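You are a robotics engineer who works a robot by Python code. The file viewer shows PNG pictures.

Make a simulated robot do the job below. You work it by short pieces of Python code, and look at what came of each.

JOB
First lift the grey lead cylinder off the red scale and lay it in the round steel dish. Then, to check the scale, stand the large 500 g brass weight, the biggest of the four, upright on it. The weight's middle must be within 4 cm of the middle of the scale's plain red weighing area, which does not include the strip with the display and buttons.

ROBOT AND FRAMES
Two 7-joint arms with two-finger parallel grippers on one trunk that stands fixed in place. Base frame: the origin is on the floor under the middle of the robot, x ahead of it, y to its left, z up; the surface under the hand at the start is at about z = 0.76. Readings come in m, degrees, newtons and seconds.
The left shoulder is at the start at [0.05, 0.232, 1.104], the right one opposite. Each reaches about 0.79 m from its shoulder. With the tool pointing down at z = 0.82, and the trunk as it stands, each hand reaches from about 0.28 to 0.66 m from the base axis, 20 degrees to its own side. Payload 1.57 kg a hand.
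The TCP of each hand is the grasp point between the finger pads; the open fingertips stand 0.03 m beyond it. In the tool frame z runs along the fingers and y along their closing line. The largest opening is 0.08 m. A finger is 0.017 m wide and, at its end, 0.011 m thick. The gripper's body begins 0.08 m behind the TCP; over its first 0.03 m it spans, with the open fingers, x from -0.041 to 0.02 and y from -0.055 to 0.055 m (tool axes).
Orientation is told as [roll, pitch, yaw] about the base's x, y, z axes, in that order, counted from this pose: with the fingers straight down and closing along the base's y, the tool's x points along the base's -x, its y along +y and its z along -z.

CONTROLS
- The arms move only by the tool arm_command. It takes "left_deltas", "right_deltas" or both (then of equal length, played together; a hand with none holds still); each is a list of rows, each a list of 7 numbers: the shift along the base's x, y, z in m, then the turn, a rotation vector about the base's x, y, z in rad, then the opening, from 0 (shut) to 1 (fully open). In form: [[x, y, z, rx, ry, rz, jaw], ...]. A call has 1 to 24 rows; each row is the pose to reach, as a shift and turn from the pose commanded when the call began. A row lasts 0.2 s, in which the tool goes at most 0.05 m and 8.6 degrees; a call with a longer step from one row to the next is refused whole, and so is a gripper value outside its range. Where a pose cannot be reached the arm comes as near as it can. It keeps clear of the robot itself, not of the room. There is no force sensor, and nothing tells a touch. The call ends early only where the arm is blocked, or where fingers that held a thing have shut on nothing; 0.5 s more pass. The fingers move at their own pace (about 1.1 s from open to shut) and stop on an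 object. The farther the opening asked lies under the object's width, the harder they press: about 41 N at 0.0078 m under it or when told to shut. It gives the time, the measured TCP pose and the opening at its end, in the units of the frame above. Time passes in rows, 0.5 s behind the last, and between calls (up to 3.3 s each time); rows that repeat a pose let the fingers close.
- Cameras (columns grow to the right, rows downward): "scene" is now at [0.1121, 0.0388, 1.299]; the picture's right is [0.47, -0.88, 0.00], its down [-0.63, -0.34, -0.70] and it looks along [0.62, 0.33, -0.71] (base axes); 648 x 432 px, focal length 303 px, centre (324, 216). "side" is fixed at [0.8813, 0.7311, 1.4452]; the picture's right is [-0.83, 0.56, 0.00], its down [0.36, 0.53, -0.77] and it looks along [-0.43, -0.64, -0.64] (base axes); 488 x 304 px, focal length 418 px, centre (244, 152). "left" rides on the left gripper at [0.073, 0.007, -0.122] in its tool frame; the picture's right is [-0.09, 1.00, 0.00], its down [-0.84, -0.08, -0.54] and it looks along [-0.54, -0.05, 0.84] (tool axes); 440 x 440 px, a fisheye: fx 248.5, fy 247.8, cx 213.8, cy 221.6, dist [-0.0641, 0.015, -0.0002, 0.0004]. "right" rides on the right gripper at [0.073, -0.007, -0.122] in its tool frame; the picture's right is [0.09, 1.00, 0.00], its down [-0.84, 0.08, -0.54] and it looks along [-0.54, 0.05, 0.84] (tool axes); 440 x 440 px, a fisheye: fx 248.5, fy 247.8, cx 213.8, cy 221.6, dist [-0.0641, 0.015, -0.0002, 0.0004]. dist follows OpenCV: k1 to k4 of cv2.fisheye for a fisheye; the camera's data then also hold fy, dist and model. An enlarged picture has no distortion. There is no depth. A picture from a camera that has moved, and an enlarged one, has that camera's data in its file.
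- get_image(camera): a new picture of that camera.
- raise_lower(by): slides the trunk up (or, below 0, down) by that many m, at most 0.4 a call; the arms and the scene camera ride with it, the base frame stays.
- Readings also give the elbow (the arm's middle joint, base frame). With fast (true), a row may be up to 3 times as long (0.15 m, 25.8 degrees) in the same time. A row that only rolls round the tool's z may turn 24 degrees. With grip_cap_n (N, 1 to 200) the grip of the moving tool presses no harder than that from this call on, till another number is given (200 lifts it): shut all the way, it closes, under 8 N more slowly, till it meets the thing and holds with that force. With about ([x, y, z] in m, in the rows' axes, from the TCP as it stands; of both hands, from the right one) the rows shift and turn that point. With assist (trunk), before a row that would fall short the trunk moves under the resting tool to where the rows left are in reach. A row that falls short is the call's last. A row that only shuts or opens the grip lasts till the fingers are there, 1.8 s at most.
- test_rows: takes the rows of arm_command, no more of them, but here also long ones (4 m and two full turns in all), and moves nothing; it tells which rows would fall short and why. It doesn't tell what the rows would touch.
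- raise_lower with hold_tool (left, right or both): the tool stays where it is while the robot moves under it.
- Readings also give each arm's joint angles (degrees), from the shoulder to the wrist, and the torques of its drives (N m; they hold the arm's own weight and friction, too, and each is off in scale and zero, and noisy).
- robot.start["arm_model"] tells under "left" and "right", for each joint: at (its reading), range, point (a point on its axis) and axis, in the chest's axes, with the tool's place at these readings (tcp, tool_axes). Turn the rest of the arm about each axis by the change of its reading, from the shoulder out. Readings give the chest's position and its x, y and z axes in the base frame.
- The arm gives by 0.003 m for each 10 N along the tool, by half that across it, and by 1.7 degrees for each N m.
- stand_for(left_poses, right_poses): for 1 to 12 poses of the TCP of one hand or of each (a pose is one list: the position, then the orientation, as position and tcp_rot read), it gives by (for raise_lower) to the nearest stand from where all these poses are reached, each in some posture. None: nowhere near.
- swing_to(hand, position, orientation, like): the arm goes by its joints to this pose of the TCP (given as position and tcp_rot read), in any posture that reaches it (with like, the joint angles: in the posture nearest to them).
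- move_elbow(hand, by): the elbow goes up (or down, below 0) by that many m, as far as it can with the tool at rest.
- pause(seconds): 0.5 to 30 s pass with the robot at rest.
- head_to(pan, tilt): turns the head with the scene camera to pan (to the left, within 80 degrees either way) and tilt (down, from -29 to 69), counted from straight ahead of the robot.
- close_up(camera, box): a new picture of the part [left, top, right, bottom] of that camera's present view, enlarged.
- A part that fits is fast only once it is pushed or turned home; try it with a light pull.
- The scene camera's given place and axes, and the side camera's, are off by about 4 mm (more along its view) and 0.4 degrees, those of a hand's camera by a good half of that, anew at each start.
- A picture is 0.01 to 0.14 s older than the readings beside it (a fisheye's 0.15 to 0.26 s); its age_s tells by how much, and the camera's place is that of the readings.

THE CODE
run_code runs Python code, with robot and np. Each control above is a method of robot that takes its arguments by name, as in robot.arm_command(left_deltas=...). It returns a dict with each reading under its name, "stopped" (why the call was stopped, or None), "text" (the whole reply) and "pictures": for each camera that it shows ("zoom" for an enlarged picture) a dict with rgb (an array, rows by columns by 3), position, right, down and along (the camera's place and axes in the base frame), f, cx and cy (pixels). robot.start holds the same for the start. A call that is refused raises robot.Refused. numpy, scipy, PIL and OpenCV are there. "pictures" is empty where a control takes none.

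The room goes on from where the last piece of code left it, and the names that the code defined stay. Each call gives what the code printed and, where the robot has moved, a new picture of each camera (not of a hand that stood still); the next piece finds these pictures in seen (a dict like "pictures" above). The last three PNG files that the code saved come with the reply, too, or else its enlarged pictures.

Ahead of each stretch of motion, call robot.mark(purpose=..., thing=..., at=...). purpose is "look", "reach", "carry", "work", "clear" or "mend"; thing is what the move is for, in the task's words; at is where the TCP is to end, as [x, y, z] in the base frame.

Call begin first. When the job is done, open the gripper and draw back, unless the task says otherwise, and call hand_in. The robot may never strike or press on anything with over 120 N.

Request:
begin()

```text
The code runs in /workdir/runs/start0.
time_s: 0.0
left_position: [0.3905, 0.2699, 1.0949]
left_tcp_rot: [0.0, 0.0, 0.1]
left_finger_gap: 0.0799
left_joint angles: [-25.9, 134.0, 43.9, 101.8, 129.7, -90.2, 38.3]
left_joint torques: [8.15, 5.47, 4.11, -3.09, -0.05, -0.1, 0.03]
left_elbow: [0.1598, 0.4327, 1.2906]
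right_position: [0.4593, -0.0728, 1.0163]
right_tcp_rot: [0.0, 0.0, 0.0]
right_finger_gap: 0.08
right_joint angles: [99.4, 20.6, -79.8, 84.9, -82.2, 104.1, -114.0]
right_joint torques: [13.82, -0.2, 4.71, -0.31, 0.05, -0.05, -0.07]
right_elbow: [0.3281, -0.315, 1.1552]
trunk travel left (down, up): [-0.273, 0.17]
chest position: [0.0002, -0.0007, 1.1039]
chest axes: [[1.0, 0.0, 0.0], [0.0, 1.0, 0.0], [0.0, 0.0, 1.0]]
head pan, tilt: [28.3, 45.4]
at 0 s; pictures: scene, right, left, side
```

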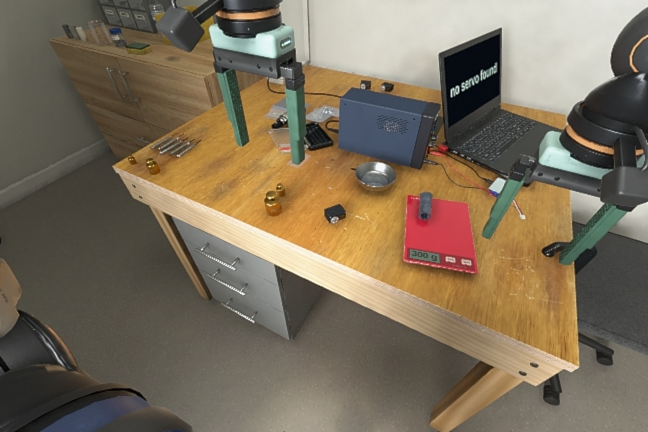

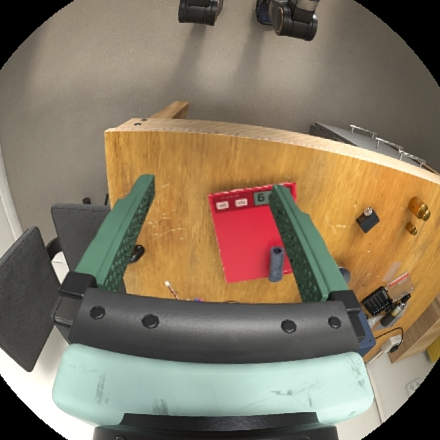

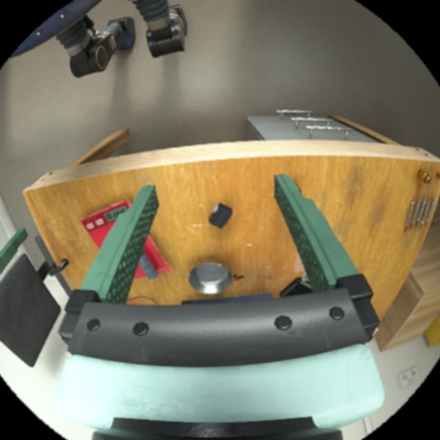

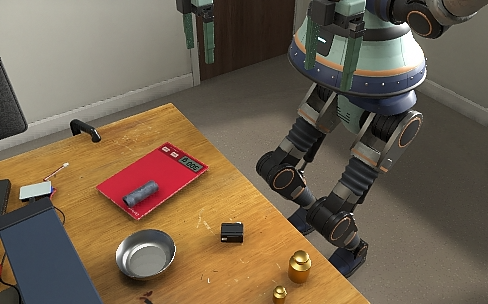

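```python
from PIL import Image
import json
print(robot.start.keys())
print(robot.start["arm_model"])
for k,v in robot.start['pictures'].items():
    print(k,{a:b for a,b in v.items() if a!='rgb'})
def cu(cam,box,name):
    r=robot.close_up(camera=cam,box=box)
    p=r['pictures']['zoom']
    Image.fromarray(p['rgb']).save(name+'.png')
    print(name,p['rgb'].shape,{a:b for a,b in p.items() if a!='rgb'})
    return p
z1=cu('scene',[390,180,498,288],'z1')
z2=cu('scene',[240,165,312,237],'z2')
z3=cu('scene',[110,130,182,202],'z3')
```

```text
dict_keys(['stopped', 'text', 'time_s', 'left_position', 'left_tcp_rot', 'left_finger_gap', 'left_joint angles', 'left_joint torques', 'left_elbow', 'right_position', 'right_tcp_rot', 'right_finger_gap', 'right_joint angles', 'right_joint torques', 'right_elbow', 'trunk travel left (down, up)', 'chest position', 'chest axes', 'head pan, tilt', 'pictures', 'arm_model'])
{'left': {'at': [-25.85, 134.04, 43.95, 101.8, 129.75, -90.21, 38.33], 'range': [[-66.0, 170.0], [-23.0, 147.0], [-147.0, 147.0], [2.0, 144.0], [-164.0, 164.0], [-115.0, 115.0], [-172.0, 172.0]], 'point': [[0.05, 0.1677, 0.0], [0.05, 0.2321, 0.0], [0.0768, 0.2956, 0.0553], [0.1566, 0.4341, 0.1869], [0.2377, 0.3898, 0.2001], [0.3898, 0.2698, 0.2009], [0.3899, 0.2698, 0.1459]], 'axis': [[0.0, -1.0, 0.0], [0.8999, 0.0, -0.4361], [-0.3031, -0.7189, -0.6256], [0.3988, 0.5005, -0.7684], [-0.7852, 0.6193, -0.0042], [-0.6193, -0.7852, -0.0007], [-0.0008, -0.0003, 1.0]], 'slides': [False, False, False, False, False, False, False], 'tcp': [0.39, 0.2698, -0.0091], 'tool_axes': [[-1.0, -0.0012, -0.0008], [-0.0012, 1.0, 0.0003], [0.0008, 0.0003, -1.0]]}, 'right': {'at': [99.36, 20.6, -79.8, 84.87, -82.24, 104.09, -113.99], 'range': [[-66.0, 170.0], [-23.0, 147.0], [-147.0, 147.0], [2.0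, 144.0], [-164.0, 164.0], [-115.0, 115.0], [-172.0, 172.0]], 'point': [[0.05, -0.1677, 0.0], [0.05, -0.2321, 0.0], [0.1316, -0.2632, 0.0134], [0.3283, -0.3173, 0.0494], [0.382, -0.2451, 0.0743], [0.4585, -0.0734, 0.1215], [0.4585, -0.0734, 0.0665]], 'axis': [[0.0, -1.0, 0.0], [0.1626, 0.0, -0.9867], [0.9236, -0.3519, 0.1522], [-0.2215, -0.1657, 0.961], [0.3942, 0.8861, 0.2436], [-0.9137, 0.4065, 0.0], [0.0, 0.0002, -1.0]], 'slides': [False, False, False, False, False, False, False], 'tcp': [0.4585, -0.0734, -0.0885], 'tool_axes': [[-1.0, -0.0001, 0.0], [-0.0001, 1.0, 0.0002], [0.0, 0.0002, -1.0]]}}
scene {'position': array([0.1121, 0.0388, 1.299 ]), 'right': array([ 0.474 , -0.8805,  0.    ]), 'down': array([-0.6274, -0.3378, -0.7016]), 'along': array([ 0.6178,  0.3326, -0.7126]), 'f': 302.9, 'cx': 324.0, 'cy': 216.0, 'age_s': 0.023}
right {'position': array([ 0.3839, -0.0808,  1.1376]), 'right': array([-9.220e-02,  9.957e-01,  2.000e-04]), 'down': array([0.8375, 0.0775, 0.5409]), 'along': array([ 0.5386,  0.05  , -0.8411]), 'f': 248.5, 'cx': 213.8, 'cy': 221.6, 'fy': 247.8, 'dist': array([-0.0641,  0.015 , -0.0002,  0.0004]), 'model': 'fisheye', 'age_s': 0.188}
left {'position': array([0.3174, 0.2763, 1.2165]), 'right': array([ 9.00e-02,  9.96e-01, -2.00e-04]), 'down': array([ 0.8367, -0.0756,  0.5424]), 'along': array([ 0.5402, -0.049 , -0.8401]), 'f': 248.5, 'cx': 213.8, 'cy': 221.6, 'fy': 247.8, 'dist': array([-0.0641,  0.015 , -0.0002,  0.0004]), 'model': 'fisheye', 'age_s': 0.23}
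side {'position': array([0.8813, 0.7311, 1.4452]), 'right': array([-0.8283,  0.5603,  0.    ]), 'down': array([ 0.3595,  0.5314, -0.7671]), 'along': array([-0.4298, -0.6354, -0.6415]), 'f': 417.6, 'cx': 244.0, 'cy': 152.0, 'age_s': 0.022}
z1 (432, 648, 3) {'position': array([0.1121, 0.0388, 1.299 ]), 'right': array([ 0.474 , -0.8805,  0.    ]), 'down': array([-0.6274, -0.3378, -0.7016]), 'along': array([ 0.6178,  0.3326, -0.7126]), 'f': 1211.5, 'cx': -156.0, 'cy': 144.0, 'age_s': 0.023}
z2 (432, 648, 3) {'position': array([0.1121, 0.0388, 1.299 ]), 'right': array([ 0.474 , -0.8805,  0.    ]), 'down': array([-0.6274, -0.3378, -0.7016]), 'along': array([ 0.6178,  0.3326, -0.7126]), 'f': 1817.2, 'cx': 612.0, 'cy': 306.0, 'age_s': 0.023}
z3 (432, 648, 3) {'position': array([0.1121, 0.0388, 1.299 ]), 'right': array([ 0.474 , -0.8805,  0.    ]), 'down': array([-0.6274, -0.3378, -0.7016]), 'along': array([ 0.6178,  0.3326, -0.7126]), 'f': 1817.2, 'cx': 1392.0, 'cy': 516.0, 'age_s': 0.023}
at 0 s; pictures: z1.png, z2.png, z3.png
```

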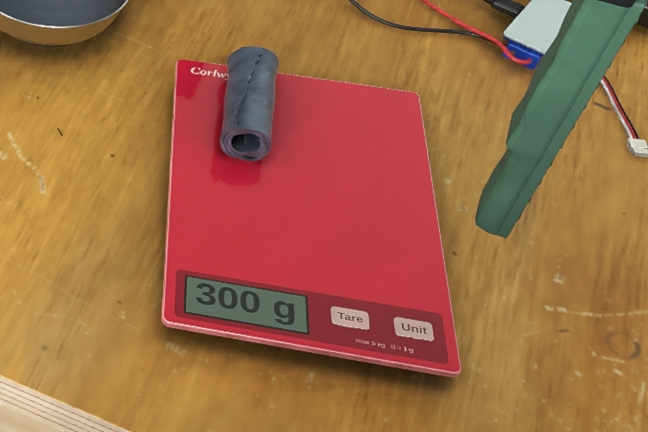

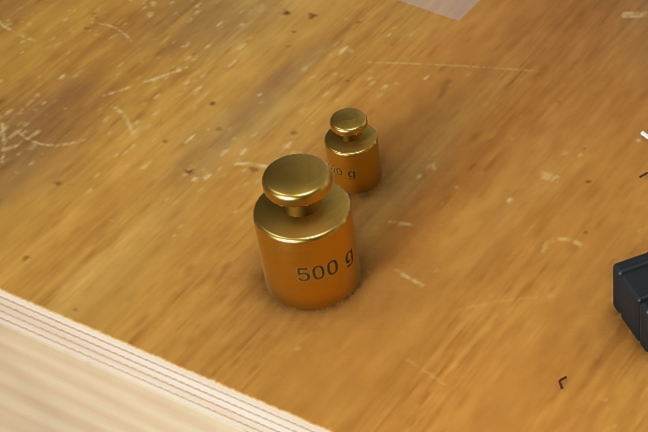

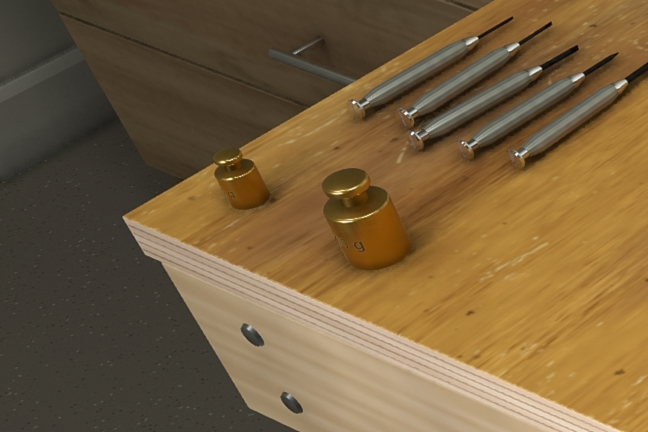

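```python
s1=cu('side',[85,135,225,225],'s1')
s2=cu('side',[250,242,346,302],'s2')
s3=cu('side',[90,220,202,290],'s3')
```

```text
s1 (304, 488, 3) {'position': array([0.8813, 0.7311, 1.4452]), 'right': array([-0.8283,  0.5603,  0.    ]), 'down': array([ 0.3595,  0.5314, -0.7671]), 'along': array([-0.4298, -0.6354, -0.6415]), 'f': 1410.6, 'cx': 544.6, 'cy': 57.4, 'age_s': 0.022}
s2 (304, 488, 3) {'position': array([0.8813, 0.7311, 1.4452]), 'right': array([-0.8283,  0.5603,  0.    ]), 'down': array([ 0.3595,  0.5314, -0.7671]), 'along': array([-0.4298, -0.6354, -0.6415]), 'f': 2115.9, 'cx': -29.6, 'cy': -456.0, 'age_s': 0.022}
s3 (304, 488, 3) {'position': array([0.8813, 0.7311, 1.4452]), 'right': array([-0.8283,  0.5603,  0.    ]), 'down': array([ 0.3595,  0.5314, -0.7671]), 'along': array([-0.4298, -0.6354, -0.6415]), 'f': 1813.6, 'cx': 669.6, 'cy': -295.3, 'age_s': 0.022}
at 0 s; pictures: s1.png, s2.png, s3.png
```

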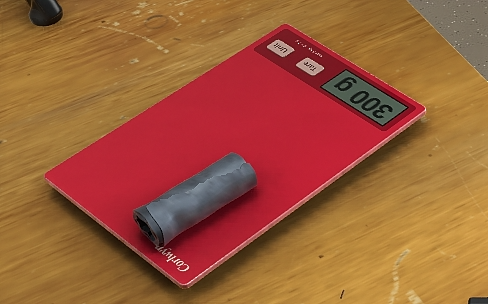

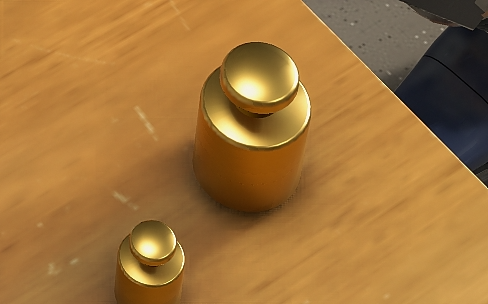

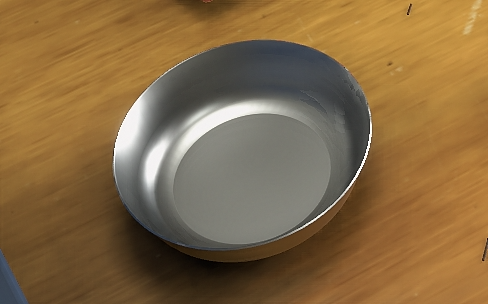

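```python
z4=cu('scene',[340,145,412,210],'z4')
r1=cu('right',[195,170,315,290],'r1')
l1=cu('left',[130,190,250,310],'l1')
```

```text
z4 (432, 648, 3) {'position': array([0.1121, 0.0388, 1.299 ]), 'right': array([ 0.474 , -0.8805,  0.    ]), 'down': array([-0.6274, -0.3378, -0.7016]), 'along': array([ 0.6178,  0.3326, -0.7126]), 'f': 2012.9, 'cx': -21.6, 'cy': 471.9, 'age_s': 0.023}
r1 (440, 440, 3) {'position': array([ 0.3839, -0.0808,  1.1376]), 'right': array([-9.220e-02,  9.957e-01,  2.000e-04]), 'down': array([0.8375, 0.0775, 0.5409]), 'along': array([ 0.5386,  0.05  , -0.8411]), 'f': 824.0, 'cx': 65.8, 'cy': 187.3, 'age_s': 0.188}
l1 (440, 440, 3) {'position': array([0.3174, 0.2763, 1.2165]), 'right': array([ 9.00e-02,  9.96e-01, -2.00e-04]), 'down': array([ 0.8367, -0.0756,  0.5424]), 'along': array([ 0.5402, -0.049 , -0.8401]), 'f': 830.0, 'cx': 310.6, 'cy': 111.5, 'age_s': 0.23}
at 0 s; pictures: z4.png, r1.png, l1.png
```

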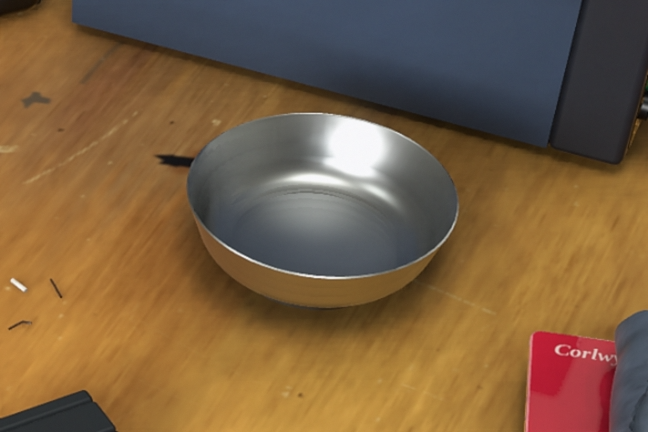

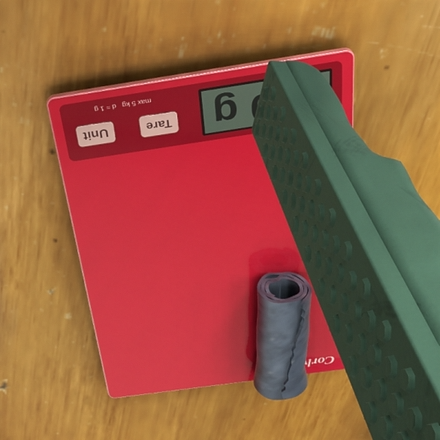

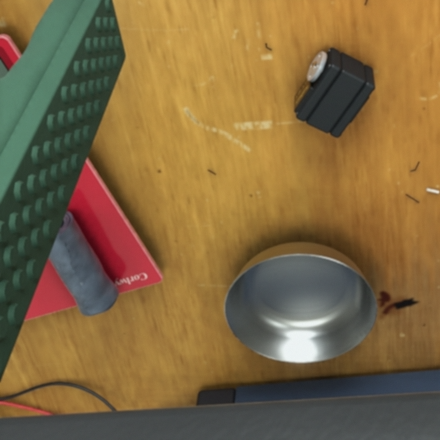

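```python
np.set_printoptions(precision=4,suppress=True)
def ray(p,u,v):
    d=np.array(p['along'])+np.array(p['right'])*(u-p['cx'])/p['f']+np.array(p['down'])*(v-p['cy'])/p.get('fy',p['f'])
    return np.array(p['position']),d/np.linalg.norm(d)
def onz(p,u,v,z):
    o,d=ray(p,u,v); return o+d*(z-o[2])/d[2]
def tri(*obs):
    A=np.zeros((3,3));b=np.zeros(3);R=[]
    for p,u,v in obs:
        o,d=ray(p,u,v);M=np.eye(3)-np.outer(d,d);A+=M;b+=M@o;R.append((o,M))
    x=np.linalg.solve(A,b)
    return x,np.array([np.linalg.norm(M@(x-o)) for o,M in R])
def proj(p,X):
    X=np.atleast_2d(X)-p['position']
    z=X@p['along']
    return np.c_[p['cx']+p['f']*(X@p['right'])/z,p['cy']+p['f']*(X@p['down'])/z]
print('near right',tri((z1,461,374),(s1,285,23),(r1,46,97)))
print('near left',tri((z1,161,322),(s1,428,108),(r1,353,47)))
print('far left',tri((z1,176,59),(s1,184,286),(l1,164,281)))
print('far right',tri((z1,419,93),(s1,43,175),(r1,108,399)))
print('cyl near',tri((z1,245,144),(r1,284,287)))
print('cyl far',onz(s1,148,227,0.79))
print('knob top',tri((z2,297,174),(s2,260,72)))
print('small knob top',tri((z2,348,119),(s2,153,239)))
print('dish',tri((z4,323,195),(s3,243,145),(l1,301,308)))
```

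```text
near right (array([ 0.5704, -0.0745,  0.7738]), array([0.0019, 0.0044, 0.0046]))
near left (array([0.5294, 0.0697, 0.7741]), array([0.0029, 0.0039, 0.0035]))
far left (array([0.7402, 0.1288, 0.7745]), array([0.0017, 0.0035, 0.0018]))
far right (array([ 0.7793, -0.0177,  0.7729]), array([0.0023, 0.0036, 0.0043]))
cyl near (array([0.6646, 0.067 , 0.7876]), array([0.0027, 0.0027]))
cyl far [0.7441 0.0801 0.79  ]
knob top (array([0.5376, 0.4101, 0.8157]), array([0.0014, 0.0014]))
small knob top (array([0.5998, 0.4304, 0.7912]), array([0.0016, 0.0016]))
dish (array([0.7631, 0.2276, 0.7884]), array([0.0005, 0.0026, 0.0021]))
at 0 s; pictures: none, as the robot has not moved
```

```python
z5=cu('scene',[390,175,462,247],'z5')
s5=cu('side',[102,170,183,220],'s5')
r5=cu('right',[245,230,315,300],'r5')
```

```text
z5 (432, 648, 3) {'position': array([0.1121, 0.0388, 1.299 ]), 'right': array([ 0.474 , -0.8805,  0.    ]), 'down': array([-0.6274, -0.3378, -0.7016]), 'along': array([ 0.6178,  0.3326, -0.7126]), 'f': 1817.2, 'cx': -288.0, 'cy': 246.0, 'age_s': 0.023}
s5 (304, 488, 3) {'position': array([0.8813, 0.7311, 1.4452]), 'right': array([-0.8283,  0.5603,  0.    ]), 'down': array([ 0.3595,  0.5314, -0.7671]), 'along': array([-0.4298, -0.6354, -0.6415]), 'f': 2516.0, 'cx': 855.5, 'cy': -107.1, 'age_s': 0.022}
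r5 (440, 440, 3) {'position': array([ 0.3839, -0.0808,  1.1376]), 'right': array([-0.0922,  0.9957,  0.0002]), 'down': array([0.8375, 0.0775, 0.5409]), 'along': array([ 0.5386,  0.05  , -0.8411]), 'f': 1331.6, 'cx': -168.5, 'cy': -39.2, 'age_s': 0.188}
at 0 s; pictures: z5.png, s5.png, r5.png
```

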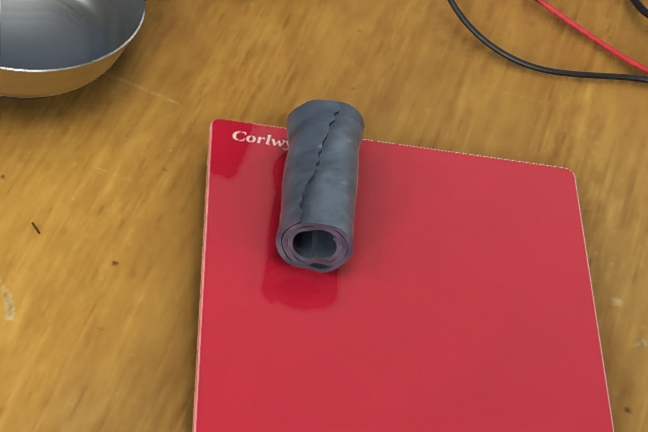

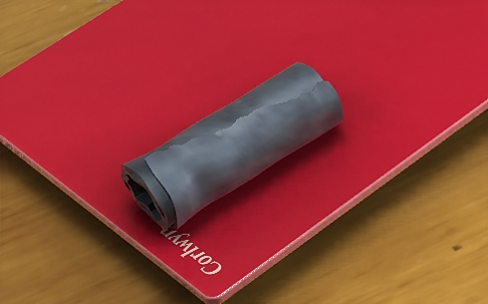

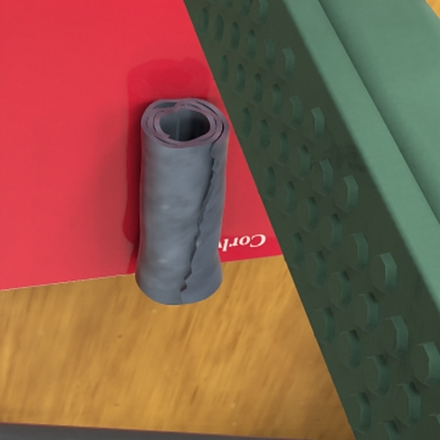

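```python
from scipy.optimize import least_squares
from scipy.spatial.transform import Rotation as Rot
import cv2
camof={'z':0,'s':1,'r':2,'l':3}
P=dict(z1=z1,z2=z2,z4=z4,z5=z5,s1=s1,s2=s2,s3=s3,s5=s5,r1=r1,r5=r5,l1=l1)
feat={
'nr':[('z1',461,374),('s1',285,23),('r1',46,97)],
'nl':[('z1',161,322),('s1',428,108),('r1',353,47)],
'fl':[('z5',212,118),('s5',215,300),('l1',164,281)],
'fr':[('z5',575,168),('s1',43,175),('r1',108,399)],
'tare':[('z1',350,318),('s1',310,66),('r1',159,124)],
'unit':[('z1',413.5,329),('s1',279.5,48),('r1',96,133)],
'C':[('z5',239,136),('s5',211,267),('r5',257,240),('l1',143,276)],
'wire':[('z5',35,227),('s3',409,9),('l1',212,172)],
'knob':[('z2',297,174),('s2',260,72)],
'knob2':[('z2',348,119),('s2',153,239)],
'cn':[('z5',315,245),('r5',184,123)],
}
def adj(p,c):
    q=dict(p);R=Rot.from_rotvec(c[3:]).as_matrix()
    q['position']=p['position']+c[:3]
    for k in('right','down','along'):q[k]=R@p[k]
    return q
names=list(feat)
X0=np.array([tri(*[(P[a],u,v) for a,u,v in feat[n]])[0] for n in names])
sig=np.array([[.004]*3+[.005]*3]*2+[[.002]*3+[.003]*3]*2)
def res(x):
    C=x[:24].reshape(4,6);X=x[24:].reshape(-1,3);r=list((C/sig).ravel())
    for n,Xi in zip(names,X):
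        for a,u,v in feat[n]:
            r+=list((proj(adj(P[a],C[camof[a[0]]]),Xi)[0]-[u,v])/1.2)
    return r
sol=least_squares(res,np.r_[np.zeros(24),X0.ravel()])
C=sol.x[:24].reshape(4,6);X=dict(zip(names,sol.x[24:].reshape(-1,3)))
print(C,sol.cost)
for n in names:print(n,X[n])
PA={a:adj(P[a],C[camof[a[0]]]) for a in P}
def circ(c,r,ax=(0,0,1),n=180):
    ax=np.array(ax,float);ax/=np.linalg.norm(ax)
    a=np.cross(ax,[0.3,1,0.2]);a/=np.linalg.norm(a);b=np.cross(ax,a)
    t=np.linspace(0,2*np.pi,n)
    return np.array(c)+r*(np.outer(np.cos(t),a)+np.outer(np.sin(t),b))
def bb(p,pts):
    q=proj(p,pts);return np.r_[q.min(0),q.max(0)]
obs={'z4':[187,112,459,278],'s3':[113,40,373,251],'l1':[225,253,377,363]}
s=least_squares(lambda x:np.concatenate([bb(PA[a],circ(x[:3],x[3]))-o for a,o in obs.items()]),[.76,.22,.79,.057])
print('dish rim',s.x,s.fun);dish=s.x
s=least_squares(lambda x:bb(PA['s3'],circ([dish[0],dish[1],x[0]],x[1]))-[173,113,331,244],[.76,.035]);print('dish floor',s.x,s.fun)
obs={'z2':[253,None,351,243],'s2':[201,None,311,153]}
def f(x):
    r=[]
    for a,o in obs.items():
        b=bb(PA[a],circ(x[:3],x[3]));r+=[b[i]-o[i] for i in(0,2,3)]
    return r
s=least_squares(f,[.54,.41,.8,.02]);print('weight shoulder',s.x,s.fun);wt=s.x
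for a,v in(('z2',309),('s2',212)):
    s=least_squares(lambda x:[bb(PA[a],circ([wt[0],wt[1],x[0]],wt[3]))[3]-v],[.76]);print('base',s.x)
print('cyl far',onz(PA['s5'],145,200,X['cn'][2]))
```

```text
[[-0.001  -0.001  -0.0014  0.0021  0.0016 -0.0008]
 [-0.0007  0.0018 -0.0029  0.0021 -0.0012 -0.0036]
 [ 0.0013  0.      0.0017  0.0006 -0.0018  0.0006]
 [-0.0009 -0.0002 -0.0006  0.      0.0015 -0.0008]] 6.6914979213447765
nr [ 0.5705 -0.0734  0.7701]
nl [0.53   0.072  0.7699]
fl [0.7387 0.1291 0.7708]
fr [ 0.7792 -0.0163  0.7712]
tare [ 0.579  -0.0153  0.7716]
unit [ 0.5877 -0.0465  0.7712]
C [0.7334 0.1148 0.7707]
wire [0.656  0.1766 0.7541]
knob [0.5376 0.4133 0.8115]
knob2 [0.5997 0.4333 0.7871]
cn [0.6682 0.0677 0.7844]
dish rim [0.7616 0.2285 0.7876 0.0556] [-0.6875  0.1119 -0.4551  0.5298 -0.128  -0.4045 -1.1049 -0.2994 -0.5573
  0.51    0.7442 -0.3742]
dish floor [0.7608 0.0347] [ 0.288  -0.1157  0.2143 -0.0118]
weight shoulder [0.5375 0.4137 0.7918 0.02  ] [-0.186  -0.7092  0.1703 -0.6333 -0.1549 -0.1387]
base [0.7537]
base [0.7543]
cyl far [0.7434 0.0842 0.7844]
at 0 s; pictures: none, as the robot has not moved
```

```python
def draw(p,curves,name=None,col=(0,255,0)):
    im=np.ascontiguousarray(p['rgb'].copy())
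    for c in curves:
        q=proj(p,c);cv2.polylines(im,[np.round(q*8).astype(np.int32)],False,col,1,cv2.LINE_AA,3)
    if name:Image.fromarray(im).save(name+'.png')
    return im
cn=np.array([.6682,.0677,.7844]);cf=np.array([.7434,.0842,.7844])
cs=[circ(cn+(cf-cn)*t,.0145,cf-cn) for t in(0,.5,1)]
for a in('z5','s5','r5'):draw(PA[a],cs,'o'+a)
# weighing area
for u,v in((178,269),(443,314)):print(onz(PA['z1'],u,v,.771))
M=robot.start['arm_model']['left']
R0=np.diag([-1.,1,-1])
def fk(q,chest=(0,0,1.104),M=M):
    R=np.eye(3);t=np.zeros(3);pts=[]
    for i in range(7):
        a=np.array(M['axis'][i]);a=a/np.linalg.norm(a);p=np.array(M['point'][i])
        pts.append(R@p+t+chest)
        Ri=Rot.from_rotvec(a*np.radians(q[i]-M['at'][i])).as_matrix()
        t=t+R@(p-Ri@p);R=R@Ri
    return R@np.array(M['tcp'])+t+chest,R@np.array(M['tool_axes']).T,np.array(pts)
def ori(yaw,tilt,flip=True):
    # rotation from the reference pose; fingers lean forward along yaw
    return Rot.from_euler('z',yaw,degrees=True)*Rot.from_euler('y',-tilt,degrees=True)*Rot.from_euler('z',180 if flip else 0,degrees=True)
def rpy(r):return list(r.as_euler('xyz',degrees=True))
for tilt in(40,45,50,55):
    poses=[[.69,.072,.80]+rpy(ori(12,tilt)),[.745,.228,.79]+rpy(ori(0,tilt)),[.745,.228,.85]+rpy(ori(0,tilt))]
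    print(tilt,robot.stand_for(left_poses=poses)['text'])
```

```text
[0.5684 0.0754 0.771 ]
[ 0.6053 -0.0588  0.771 ]
40 by: None
45 by: -0.1
50 by: -0.1
55 by: -0.2
at 0 s; pictures: scene, side, oz5.png, os5.png, or5.png
```

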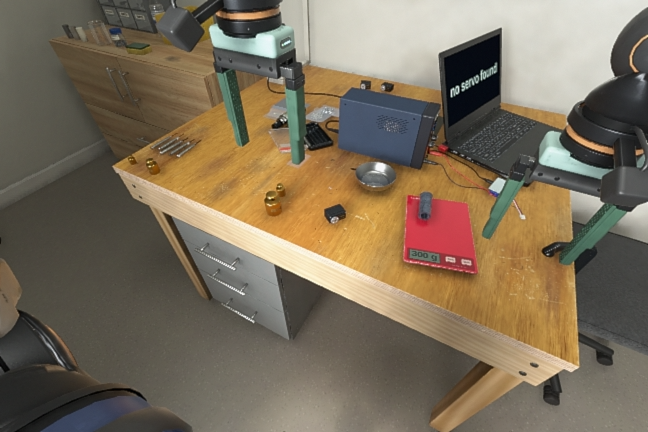

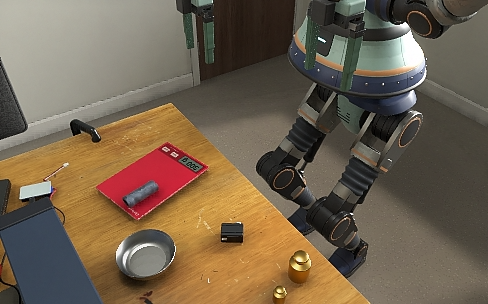

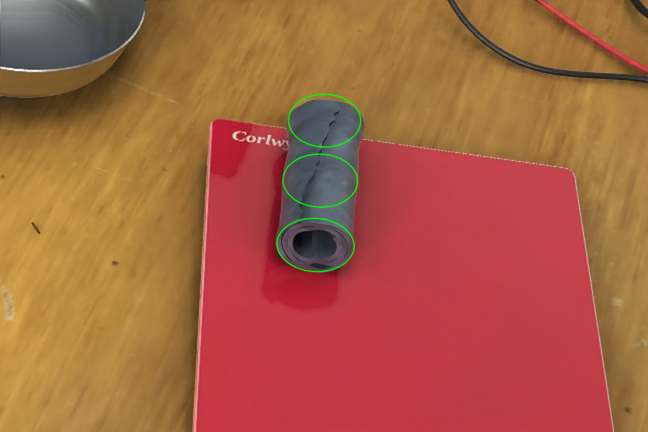

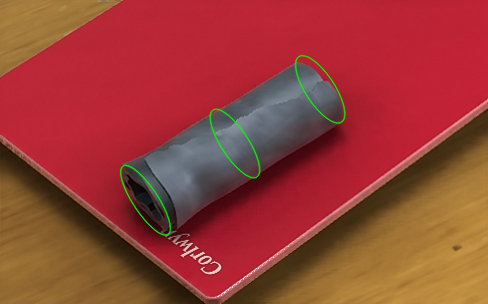

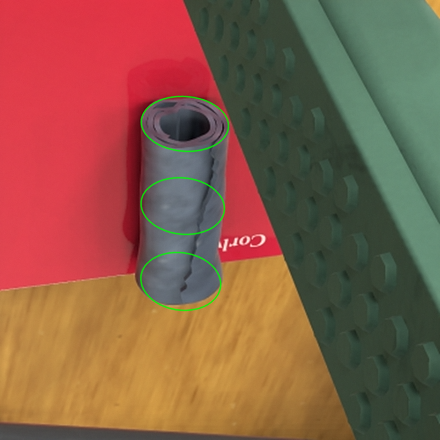

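```python
from scipy.spatial.transform import Slerp
st=robot.start
cur={'p':np.array(st['left_position']),'r':Rot.from_euler('xyz',st['left_tcp_rot'],degrees=True),'j':1.0}
def row(p,r,j):return [float(v) for v in np.r_[np.array(p)-cur['p'],(r*cur['r'].inv()).as_rotvec(),j]]
def O(yaw,tilt):return ori(yaw,tilt,False)
def hd(yaw):return np.array([np.cos(np.radians(yaw)),np.sin(np.radians(yaw)),0])
up=np.array([0,0,1.])
cc=np.array([.7055,.076,.7835])
g1=cc-hd(12.4)*.0155;g1[2]=.801
d1=np.array([.7616,.2285,.79])-hd(0)*.0155
w1=np.array([.5375,.4137,.79])-hd(20)*.008
p2=np.array([.673,.033,.807])-hd(-15)*.008
seq=[(g1+[-.02,-.004,.06],O(12.4,47)),(g1,O(12.4,47)),(g1+up*.06,O(12.4,47)),(d1+up*.07,O(0,47)),(d1,O(0,47)),(d1+[-.03,0,.08],O(0,47)),(w1+[-.04,-.015,.1],O(20,35)),(w1,O(20,35)),(w1+up*.07,O(20,35)),(p2+up*.05,O(-15,35)),(p2,O(-15,35))]
t=robot.test_rows(left_deltas=[row(p+up*.1,r,1) for p,r in seq]);print(t['text'])
print('servo top',tri((adj(st['pictures']['scene'],C[0]),335,211),(adj(st['pictures']['side'],C[1]),232,229)))
print('psu base',onz(PA['z4'],75,25,.756),onz(PA['z4'],620,165,.756))
z6=cu('scene',[140,0,320,180],'z6')
s6=cu('side',[280,0,400,100],'s6')
```

```text
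left hand would fall short: row 1, 2, 3, 4, 5, 6, 10, 11 (row 1: joint 1, 2 at its end (1 is at the shoulder); short by 0.163 m and 21.0 degrees; another posture of the arm reaches the last pose; with assist the robot looks for a place from which the rows are in reach)
servo top (array([0.5909, 0.2658, 0.776 ]), array([0.0006, 0.0006]))
psu base [0.8683 0.3934 0.756 ] [0.8819 0.1307 0.756 ]
z6 (432, 648, 3) {'position': array([0.1121, 0.0388, 1.299 ]), 'right': array([ 0.474 , -0.8805,  0.    ]), 'down': array([-0.6274, -0.3378, -0.7016]), 'along': array([ 0.6178,  0.3326, -0.7126]), 'f': 726.9, 'cx': 549.6, 'cy': 518.4, 'age_s': 0.023}
s6 (304, 488, 3) {'position': array([0.8813, 0.7311, 1.4452]), 'right': array([-0.8283,  0.5603,  0.    ]), 'down': array([ 0.3595,  0.5314, -0.7671]), 'along': array([-0.4298, -0.6354, -0.6415]), 'f': 1269.6, 'cx': -47.8, 'cy': 462.1, 'age_s': 0.022}
at 0 s; pictures: scene, side, z6.png, s6.png
```

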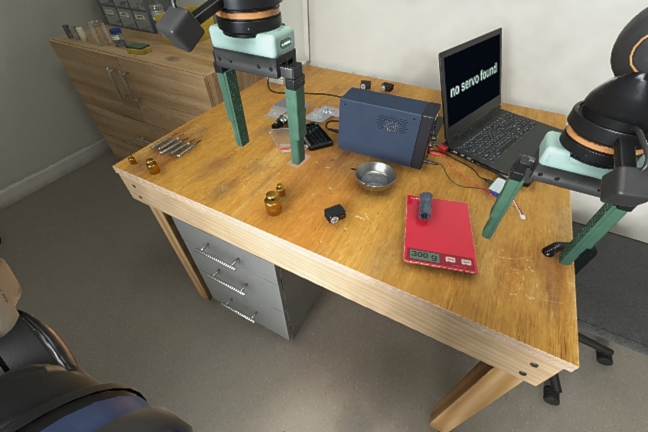

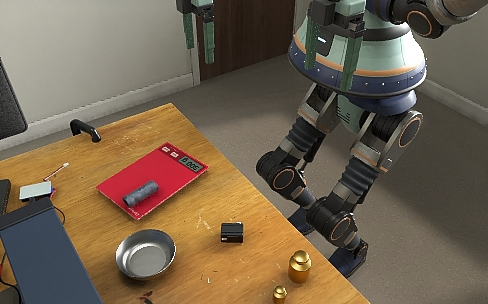

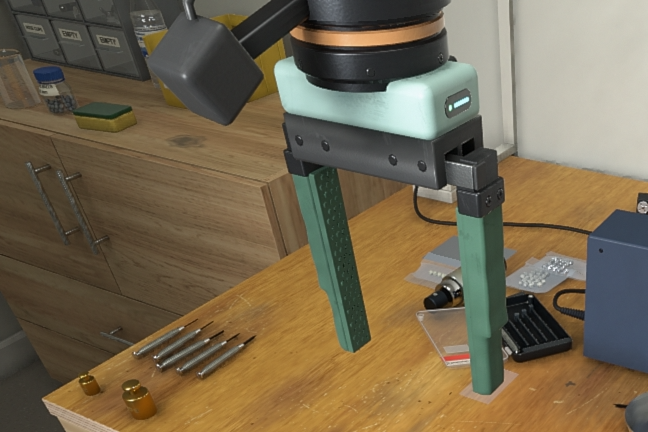

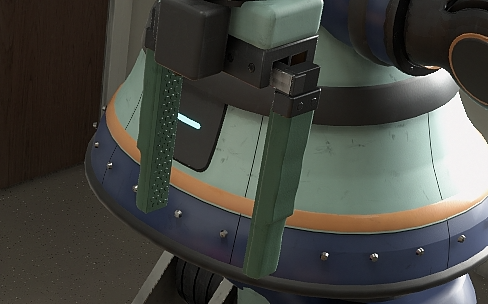

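```python
lo,hi=np.array(M['range']).T
def ik(p,r,q0,chest=(0,0,1.004),w=1e-4,bounds=True):
    Rt=r.as_matrix()@R0
    def f(q):
        pp,RR,_=fk(q,chest)
        return np.r_[(pp-p)*10,Rot.from_matrix(RR@Rt.T).as_rotvec()*2,(q-q0)*w]
    s=least_squares(f,np.clip(q0,lo+1,hi-1),bounds=(lo,hi))
    return s.x,np.linalg.norm(s.fun[:6])
qs=np.array(M['at'])
pre=g1+[-.02,-.004,.06]
np.set_printoptions(precision=3,suppress=True,linewidth=160)
for flip in(False,True):
  F=Rot.from_euler('z',180 if flip else 0,degrees=True)
  for q3 in(-30,-60,-90,-120):
    found=[]
    for q5,q6,q7 in[(a,b,c) for a in(-120,0,120) for b in(-50,50) for c in(-100,100)]:
        q,e=ik(pre,O(12.4,47)*F,np.array([80,10,q3,50,q5,q6,q7.]),w=np.array([1e-6,1e-6,1e-2,1e-6,1e-6,1e-6,1e-6]))
        if e<2e-3 and abs(q[2]-q3)<3 and not any(np.abs(q-x).max()<5 for x in found):
            found.append(q)
            path=np.array([fk(qs+(q-qs)*t,(0,0,1.004))[0] for t in np.linspace(0,1,30)])
            print(flip,q.round(0),'elbow',fk(q,(0,0,1.004))[2][3],'len',np.linalg.norm(np.diff(path,axis=0),axis=1).sum().round(2),path.min(0),path.max(0))
```

```text
Traceback (most recent call last):
  File "code9", line 18
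    q,e=ik(pre,O(12.4,47)*F,np.array([80,10,q3,50,q5,q6,q7.]),w=np.array([1e-6,1e-6,1e-2,1e-6,1e-6,1e-6,1e-6]))
                                                           ^
SyntaxError: invalid syntax
at 0 s; pictures: none, as the robot has not moved
```

```python
lo,hi=np.array(M['range']).T
def ik(p,r,q0,chest=(0,0,1.004),w=1e-4,bounds=True):
    Rt=r.as_matrix()@R0
    def f(q):
        pp,RR,_=fk(q,chest)
        return np.r_[(pp-p)*10,Rot.from_matrix(RR@Rt.T).as_rotvec()*2,(q-q0)*w]
    s=least_squares(f,np.clip(q0,lo+1,hi-1),bounds=(lo,hi),max_nfev=60)
    return s.x,np.linalg.norm(s.fun[:6])
qs=np.array(M['at'])
pre=g1+[-.02,-.004,.06]
np.set_printoptions(precision=3,suppress=True,linewidth=160)
for flip in(False,True):
  F=Rot.from_euler('z',180 if flip else 0,degrees=True)
  for q3 in(-90,-50,50,90):
    found=[]
    for q5,q6,q7 in[(a,b,c) for a in(-90,90) for b in(-50,50) for c in(-90,90)]:
        q,e=ik(pre,O(12.4,47)*F,np.array([80,10,q3,50,q5,q6,q7],float),w=np.array([1e-6,1e-6,1e-2,1e-6,1e-6,1e-6,1e-6]))
        if e<5e-3 and abs(q[2]-q3)<3 and not any(np.abs(q-x).max()<5 for x in found):
            found.append(q)
            path=np.array([fk(qs+(q-qs)*t,(0,0,1.004))[0] for t in np.linspace(0,1,30)])
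            print(flip,q.round(0),'elbow',fk(q,(0,0,1.004))[2][3],'len',np.linalg.norm(np.diff(path,axis=0),axis=1).sum().round(2),path.min(0),path.max(0))
```

```text
False [  90.    9.  -90.   65. -135.   74. -105.] elbow [0.344 0.26  1.004] len 1.17 [0.39  0.058 0.802] [0.67  0.646 1.053]
False [ 90.   9. -90.  65.  45. -74.  75.] elbow [0.344 0.26  1.004] len 0.95 [0.39  0.069 0.718] [0.67  0.516 1.001]
False [ 68.   1. -50.  65.  11. -86.  54.] elbow [0.329 0.224 0.907] len 1.04 [0.39  0.069 0.705] [0.67  0.557 1.004]
True [  90.    9.  -90.   65.   45.  -74. -105.] elbow [0.344 0.26  1.004] len 0.95 [0.39  0.069 0.717] [0.67  0.516 1.001]
True [  90.    9.  -90.   65. -135.   74.   75.] elbow [0.344 0.26  1.004] len 1.17 [0.39  0.058 0.802] [0.67  0.645 1.053]
True [  68.    1.  -50.   65.   11.  -86. -126.] elbow [0.329 0.224 0.907] len 1.04 [0.39  0.069 0.705] [0.67  0.557 1.004]
at 0 s; pictures: none, as the robot has not moved
```

```python
tgt=np.array([.655,.10,1.0])
robot.mark(purpose='reach',thing='grey lead cylinder',at=[float(v) for v in g1])
q,e=ik(tgt,O(2,47),np.array([85,15,-80,65,45,-74,75.]),chest=(0,0,1.104));print(q,e)
r=robot.swing_to(hand='left',position=[float(v) for v in tgt],orientation=[float(v) for v in rpy(O(2,47))],like=[float(v) for v in q])
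print(r['text'])
if r['stopped'] is None and np.linalg.norm(np.array(r['left_position'])-tgt)<.01:
    r=robot.raise_lower(by=-0.1);print(r['text'])
```

```text
[ 89.295  21.326 -81.256  78.653  46.916 -74.063  62.052] 7.137907701253549e-06
time_s: 4.8
left_position: [0.6553, 0.099, 1.0014]
left_tcp_rot: [0.2, -47.1, 1.7]
left_finger_gap: 0.0799
left_joint angles: [87.8, 21.1, -78.9, 78.6, 45.4, -75.1, 60.8]
left_joint torques: [14.31, 0.21, 5.17, 0.38, -0.63, 0.14, 0.06]
left_elbow: [0.3288, 0.3203, 1.0965]
right_position: [0.4593, -0.0728, 1.0163]
right_tcp_rot: [0.0, 0.0, 0.0]
right_finger_gap: 0.08
right_joint angles: [99.4, 20.6, -79.8, 84.8, -82.2, 104.2, -114.0]
right_joint torques: [14.04, 0.01, 5.06, -0.21, 0.08, -0.1, -0.07]
right_elbow: [0.3282, -0.3183, 1.1537]
trunk travel left (down, up): [-0.273, 0.17]
chest position: [-0.0008, -0.0, 1.1032]
chest axes: [[1.0, 0.0, 0.0], [0.0, 1.0, 0.0001], [0.0, -0.0001, 1.0]]
head pan, tilt: [28.3, 45.4]
time_s: 6.6
left_position: [0.6547, 0.1005, 0.9016]
left_tcp_rot: [0.2, -47.1, 1.7]
left_finger_gap: 0.0799
left_joint angles: [87.2, 21.0, -77.9, 78.7, 44.8, -75.5, 60.3]
left_joint torques: [13.61, 0.32, 5.05, 0.65, -0.68, 0.28, 0.09]
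left_elbow: [0.3312, 0.321, 0.9959]
right_position: [0.4579, -0.0733, 0.9164]
right_tcp_rot: [0.1, 0.0, 0.0]
right_finger_gap: 0.08
right_joint angles: [99.3, 20.6, -79.7, 84.9, -82.3, 104.1, -114.0]
right_joint torques: [13.35, 0.4, 4.5, -0.33, -0.01, -0.18, -0.01]
right_elbow: [0.3297, -0.3175, 1.053]
trunk travel left (down, up): [-0.173, 0.27]
chest position: [-0.0003, -0.0001, 1.0042]
chest axes: [[1.0, 0.0, 0.0001], [0.0, 1.0, 0.0], [-0.0001, 0.0, 1.0]]
head pan, tilt: [28.3, 45.4]
at 7 s; pictures: scene, right, left, side
```

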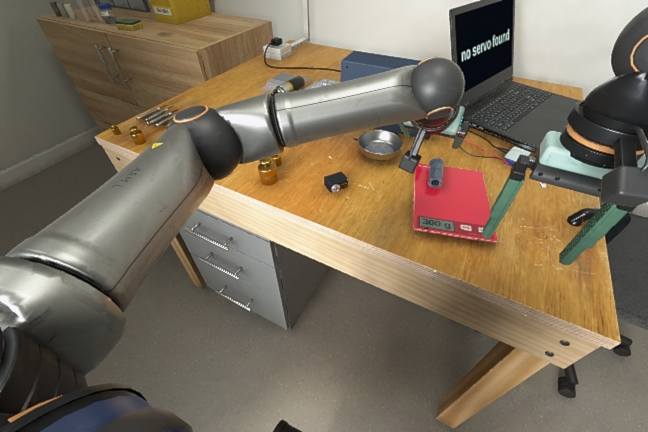

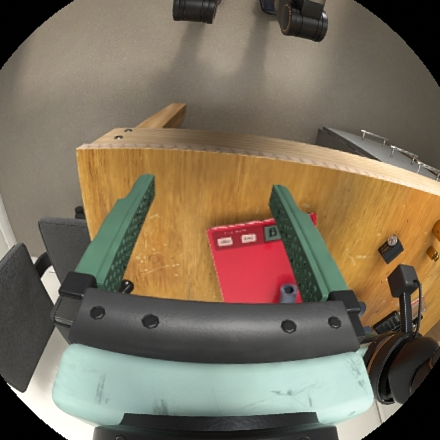

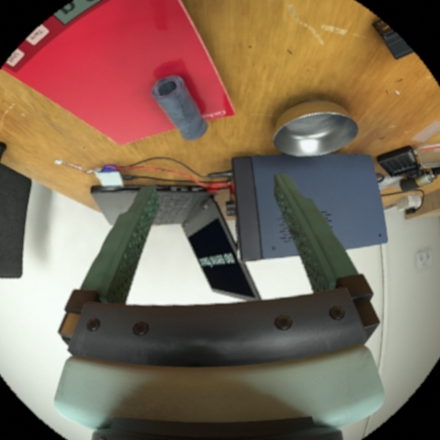

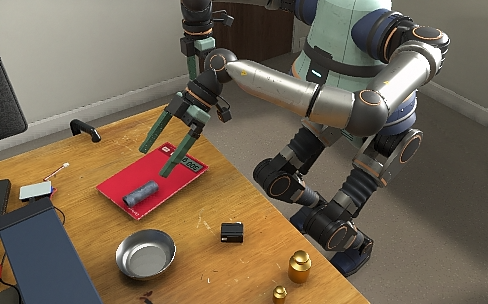

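```python
def sync(r):
    cur['p']=np.array(r['left_position']);cur['r']=Rot.from_euler('xyz',r['left_tcp_rot'],degrees=True)
sync(r)
t=robot.test_rows(left_deltas=[row(p,rr,1) for p,rr in seq]);print(t['text'])
l2=cu('left',[130,50,250,170],'l2')
l3=cu('left',[262,75,372,185],'l3')
s7=cu('side',[100,110,260,220],'s7')
def fingers(p,r,gap):
    R=r.as_matrix()@R0;out=[]
    for s in(-1,1):
        a=s*gap/2;b=s*(gap/2+.011)
        out.append(p+np.array([[.0085,a,-.02],[.0085,a,.03],[.0085,b,.03],[-.0085,b,.03],[-.0085,a,.03],[.0085,a,.03],[-.0085,a,.03],[-.0085,a,-.02]])@R.T)
    return out
sc=[np.array([X[k] for k in('nr','nl','fl','fr','nr')])]
draw(l2,cs+sc,'l2');draw(l3,[circ(dish[:3],dish[3]),circ([dish[0],dish[1],.758],.035)],'l3')
_=draw(adj(s7,C[1]),fingers(cur['p'],cur['r'],.08)+sc,'s7',(255,255,0))
```

```text
every row is in reach
l2 (440, 440, 3) {'position': array([0.518, 0.103, 0.93 ]), 'right': array([0.033, 0.997, 0.068]), 'down': array([ 0.175, -0.073,  0.982]), 'along': array([ 0.984, -0.02 , -0.177]), 'f': 620.6, 'cx': 302.1, 'cy': 571.8, 'age_s': 0.211}
l3 (440, 440, 3) {'position': array([0.518, 0.103, 0.93 ]), 'right': array([0.033, 0.997, 0.068]), 'down': array([ 0.175, -0.073,  0.982]), 'along': array([ 0.984, -0.02 , -0.177]), 'f': 595.3, 'cx': -118.5, 'cy': 524.3, 'age_s': 0.211}
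s7 (304, 488, 3) {'position': array([0.881, 0.731, 1.445]), 'right': array([-0.828,  0.56 ,  0.   ]), 'down': array([ 0.359,  0.531, -0.767]), 'along': array([-0.43 , -0.635, -0.641]), 'f': 1154.1, 'cx': 420.9, 'cy': 116.1, 'age_s': 0.036}
at 7 s; pictures: scene, side, l2.png, l3.png, s7.png
```

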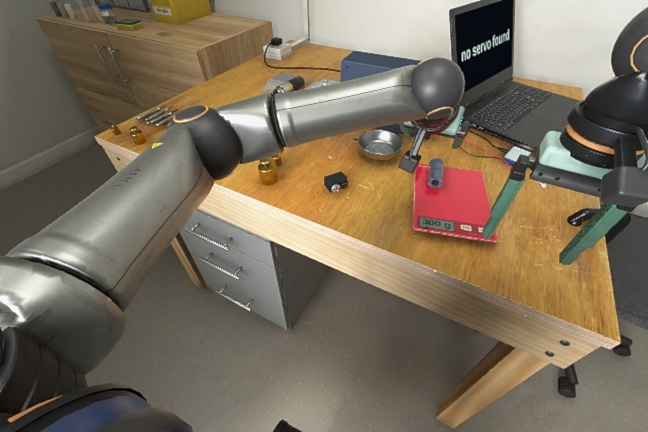

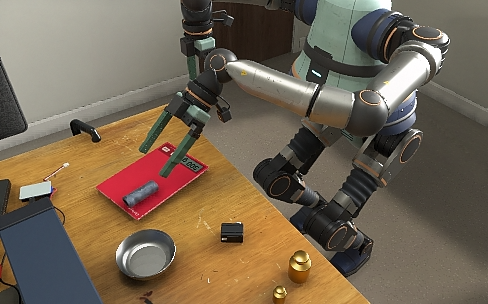

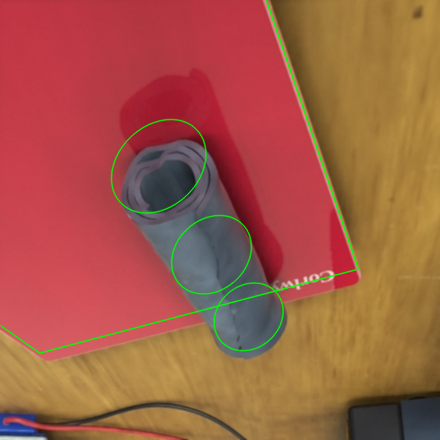

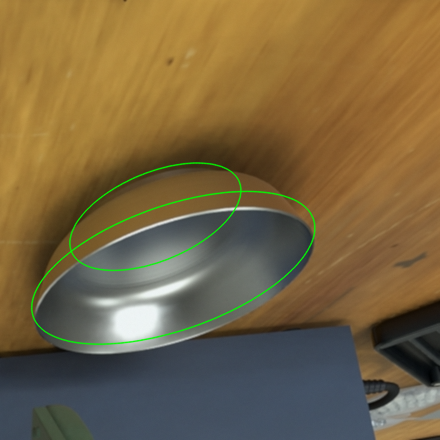

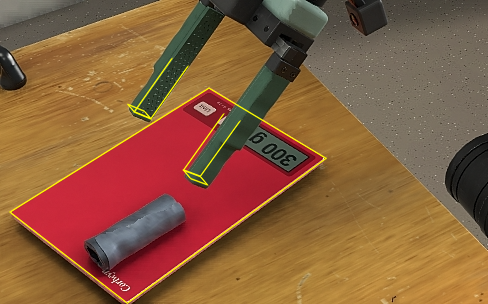

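```python
np.set_printoptions(precision=4,suppress=True,linewidth=160)
P.update(l2=l2,l3=l3,s7=s7)
Rh={'l2':cur['r'],'l3':cur['r']}
feat['fl'].append(('l2',361,284));feat['fr'].append(('l2',47,362));feat['C'].append(('l2',325,276));feat['cn'].append(('l2',168,183))
dobs={'z4':[187,112,459,278],'s3':[113,40,373,251],'l1':[225,253,377,363],'l3':[34,208,315,354]}
def cam(a,C):
    c=C[camof[a[0]]]
    if a in Rh:c=np.r_[Rh[a].apply(c[:3]),Rh[a].apply(c[3:])]
    return adj(P[a],c)
Rt=cur['r'].as_matrix()@R0
tips=[(cur['p']+Rt@[0,-.0455,.03],(140,114)),(cur['p']+Rt@[0,.0455,.03],(195,182))]
def res(x):
    C=x[:24].reshape(4,6);D=x[24:28];X=x[28:].reshape(-1,3);r=list((C/sig).ravel())
    cams={a:cam(a,C) for a in P}
    for n,Xi in zip(names,X):
        for a,u,v in feat[n]:r+=list((proj(cams[a],Xi)[0]-[u,v])/1.5)
    for a,o in dobs.items():r+=list((bb(cams[a],circ(D[:3],D[3]))-o)/1.5)
    for Xi,uv in tips:r+=list((proj(cams['s7'],Xi)[0]-uv)/1.5)
    return r
sol=least_squares(res,np.r_[np.zeros(24),dish,X0.ravel()])
C=sol.x[:24].reshape(4,6);dish=sol.x[24:28];X=dict(zip(names,sol.x[28:].reshape(-1,3)))
print(C,sol.cost,dish)
for n in names:print(n,X[n])
PA={a:cam(a,C) for a in P}
print('cyl far',onz(PA['s5'],147,202,X['cn'][2]))
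s=least_squares(lambda x:bb(PA['s3'],circ([dish[0],dish[1],x[0]],x[1]))-[173,113,331,244],[.76,.035]);print('dish floor',s.x,s.fun)
s=least_squares(f,[.54,.41,.8,.02]);print('weight shoulder',s.x,s.fun);wt=s.x
for a,v in(('z2',309),('s2',212)):
    s=least_squares(lambda x:[bb(PA[a],circ([wt[0],wt[1],x[0]],wt[3]))[3]-v],[.76]);print('base',s.x)
```

```text
[[-0.     -0.0012 -0.0007  0.0021  0.0001  0.0003]
 [-0.0013 -0.0006 -0.0009  0.0029 -0.0002 -0.0033]
 [ 0.0019  0.0006  0.0027  0.0013 -0.0033  0.0007]
 [-0.0026 -0.0009  0.002  -0.0014 -0.0004  0.0019]] 10.711214822982386 [0.7608 0.2282 0.7915 0.0554]
nr [ 0.5704 -0.0726  0.7739]
nl [0.5301 0.072  0.7736]
fl [0.7381 0.1291 0.7748]
fr [ 0.7787 -0.0155  0.7746]
tare [ 0.5788 -0.0148  0.7754]
unit [ 0.5875 -0.0459  0.775 ]
C [0.7328 0.1146 0.7743]
wire [0.6554 0.1763 0.7578]
knob [0.5371 0.4119 0.8149]
knob2 [0.5992 0.432  0.7906]
cn [0.669  0.0683 0.7864]
cyl far [0.7422 0.0839 0.7864]
dish floor [0.7648 0.0345] [ 0.5281 -0.1745  0.4686 -0.0729]
weight shoulder [0.5371 0.4123 0.7952 0.0199] [-0.2256 -0.6167  0.1563 -0.5528 -0.1901 -0.129 ]
base [0.7574]
base [0.7579]
at 7 s; pictures: none, as the robot has not moved
```

```python
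from math import comb
def bez(ctrl,n,r1,j1,rend=.75,jend=.7,rstart=0.):
    ctrl=np.array([cur['p']]+list(ctrl));k=len(ctrl)-1
    u=np.linspace(0,1,400);B=sum(comb(k,i)*np.outer((1-u)**(k-i)*u**i,ctrl[i]) for i in range(k+1))
    L=np.r_[0,np.cumsum(np.linalg.norm(np.diff(B,axis=0),axis=1))]
    sl=Slerp([0,1],Rot.concatenate([cur['r'],r1]));out=[]
    for i in range(1,n+1):
        t=i/n;s=.2*t+.8*(3*t*t-2*t**3)
        p=np.array([np.interp(s*L[-1],L,B[:,a]) for a in range(3)])
        a=np.clip((t-rstart)/(rend-rstart),0,1);a=.4*a+.6*(3*a*a-2*a**3)
        out.append((p,sl(min(a,1.)),cur['j']+(j1-cur['j'])*min(1,t/jend)))
    return out
def go(path,**kw):
    r=robot.arm_command(left_deltas=[row(*x) for x in path],**kw)
    if r['stopped'] is None:cur['p'],cur['r'],cur['j']=path[-1]
    else:sync(r)
    print('stopped',r['stopped'],r['left_position'],r['left_tcp_rot'],r['left_finger_gap'],r['left_joint angles'],r['left_joint torques'],r['left_elbow'])
    return r
def mark(p,t,at):robot.mark(purpose=p,thing=t,at=[float(v) for v in at])
cc=np.array([.7056,.0761,.7864])
g1=cc-hd(12)*.0155;g1[2]=.8045
mark('reach','grey lead cylinder',g1)
r=go(bez([g1+[-.008,-.002,.06],g1],9,O(12,47),.68))
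l4=cu('left',[150,130,280,260],'l4')
s8=cu('side',[102,165,190,220],'s8')
```

```text
stopped None [0.6903, 0.0726, 0.8044] [-0.4, -46.8, 12.4] 0.0556 [79.2, 6.2, -81.6, 56.3, 34.0, -69.3, 69.7] [13.52, 0.17, 3.59, 1.12, -0.46, 0.09, 0.09] [0.338, 0.244, 0.9512]
l4 (440, 440, 3) {'position': array([0.553 , 0.0509, 0.834 ]), 'right': array([-0.1464,  0.9871,  0.064 ]), 'down': array([ 0.1885, -0.0357,  0.9815]), 'along': array([ 0.9711,  0.1558, -0.1807]), 'f': 771.1, 'cx': 215.3, 'cy': 313.4, 'age_s': 0.233}
s8 (304, 488, 3) {'position': array([0.8813, 0.7311, 1.4452]), 'right': array([-0.8283,  0.5603,  0.    ]), 'down': array([ 0.3595,  0.5314, -0.7671]), 'along': array([-0.4298, -0.6354, -0.6415]), 'f': 2308.3, 'cx': 785.7, 'cy': -71.9, 'age_s': 0.024}
at 9 s; pictures: scene, left, side, l4.png, s8.png
```

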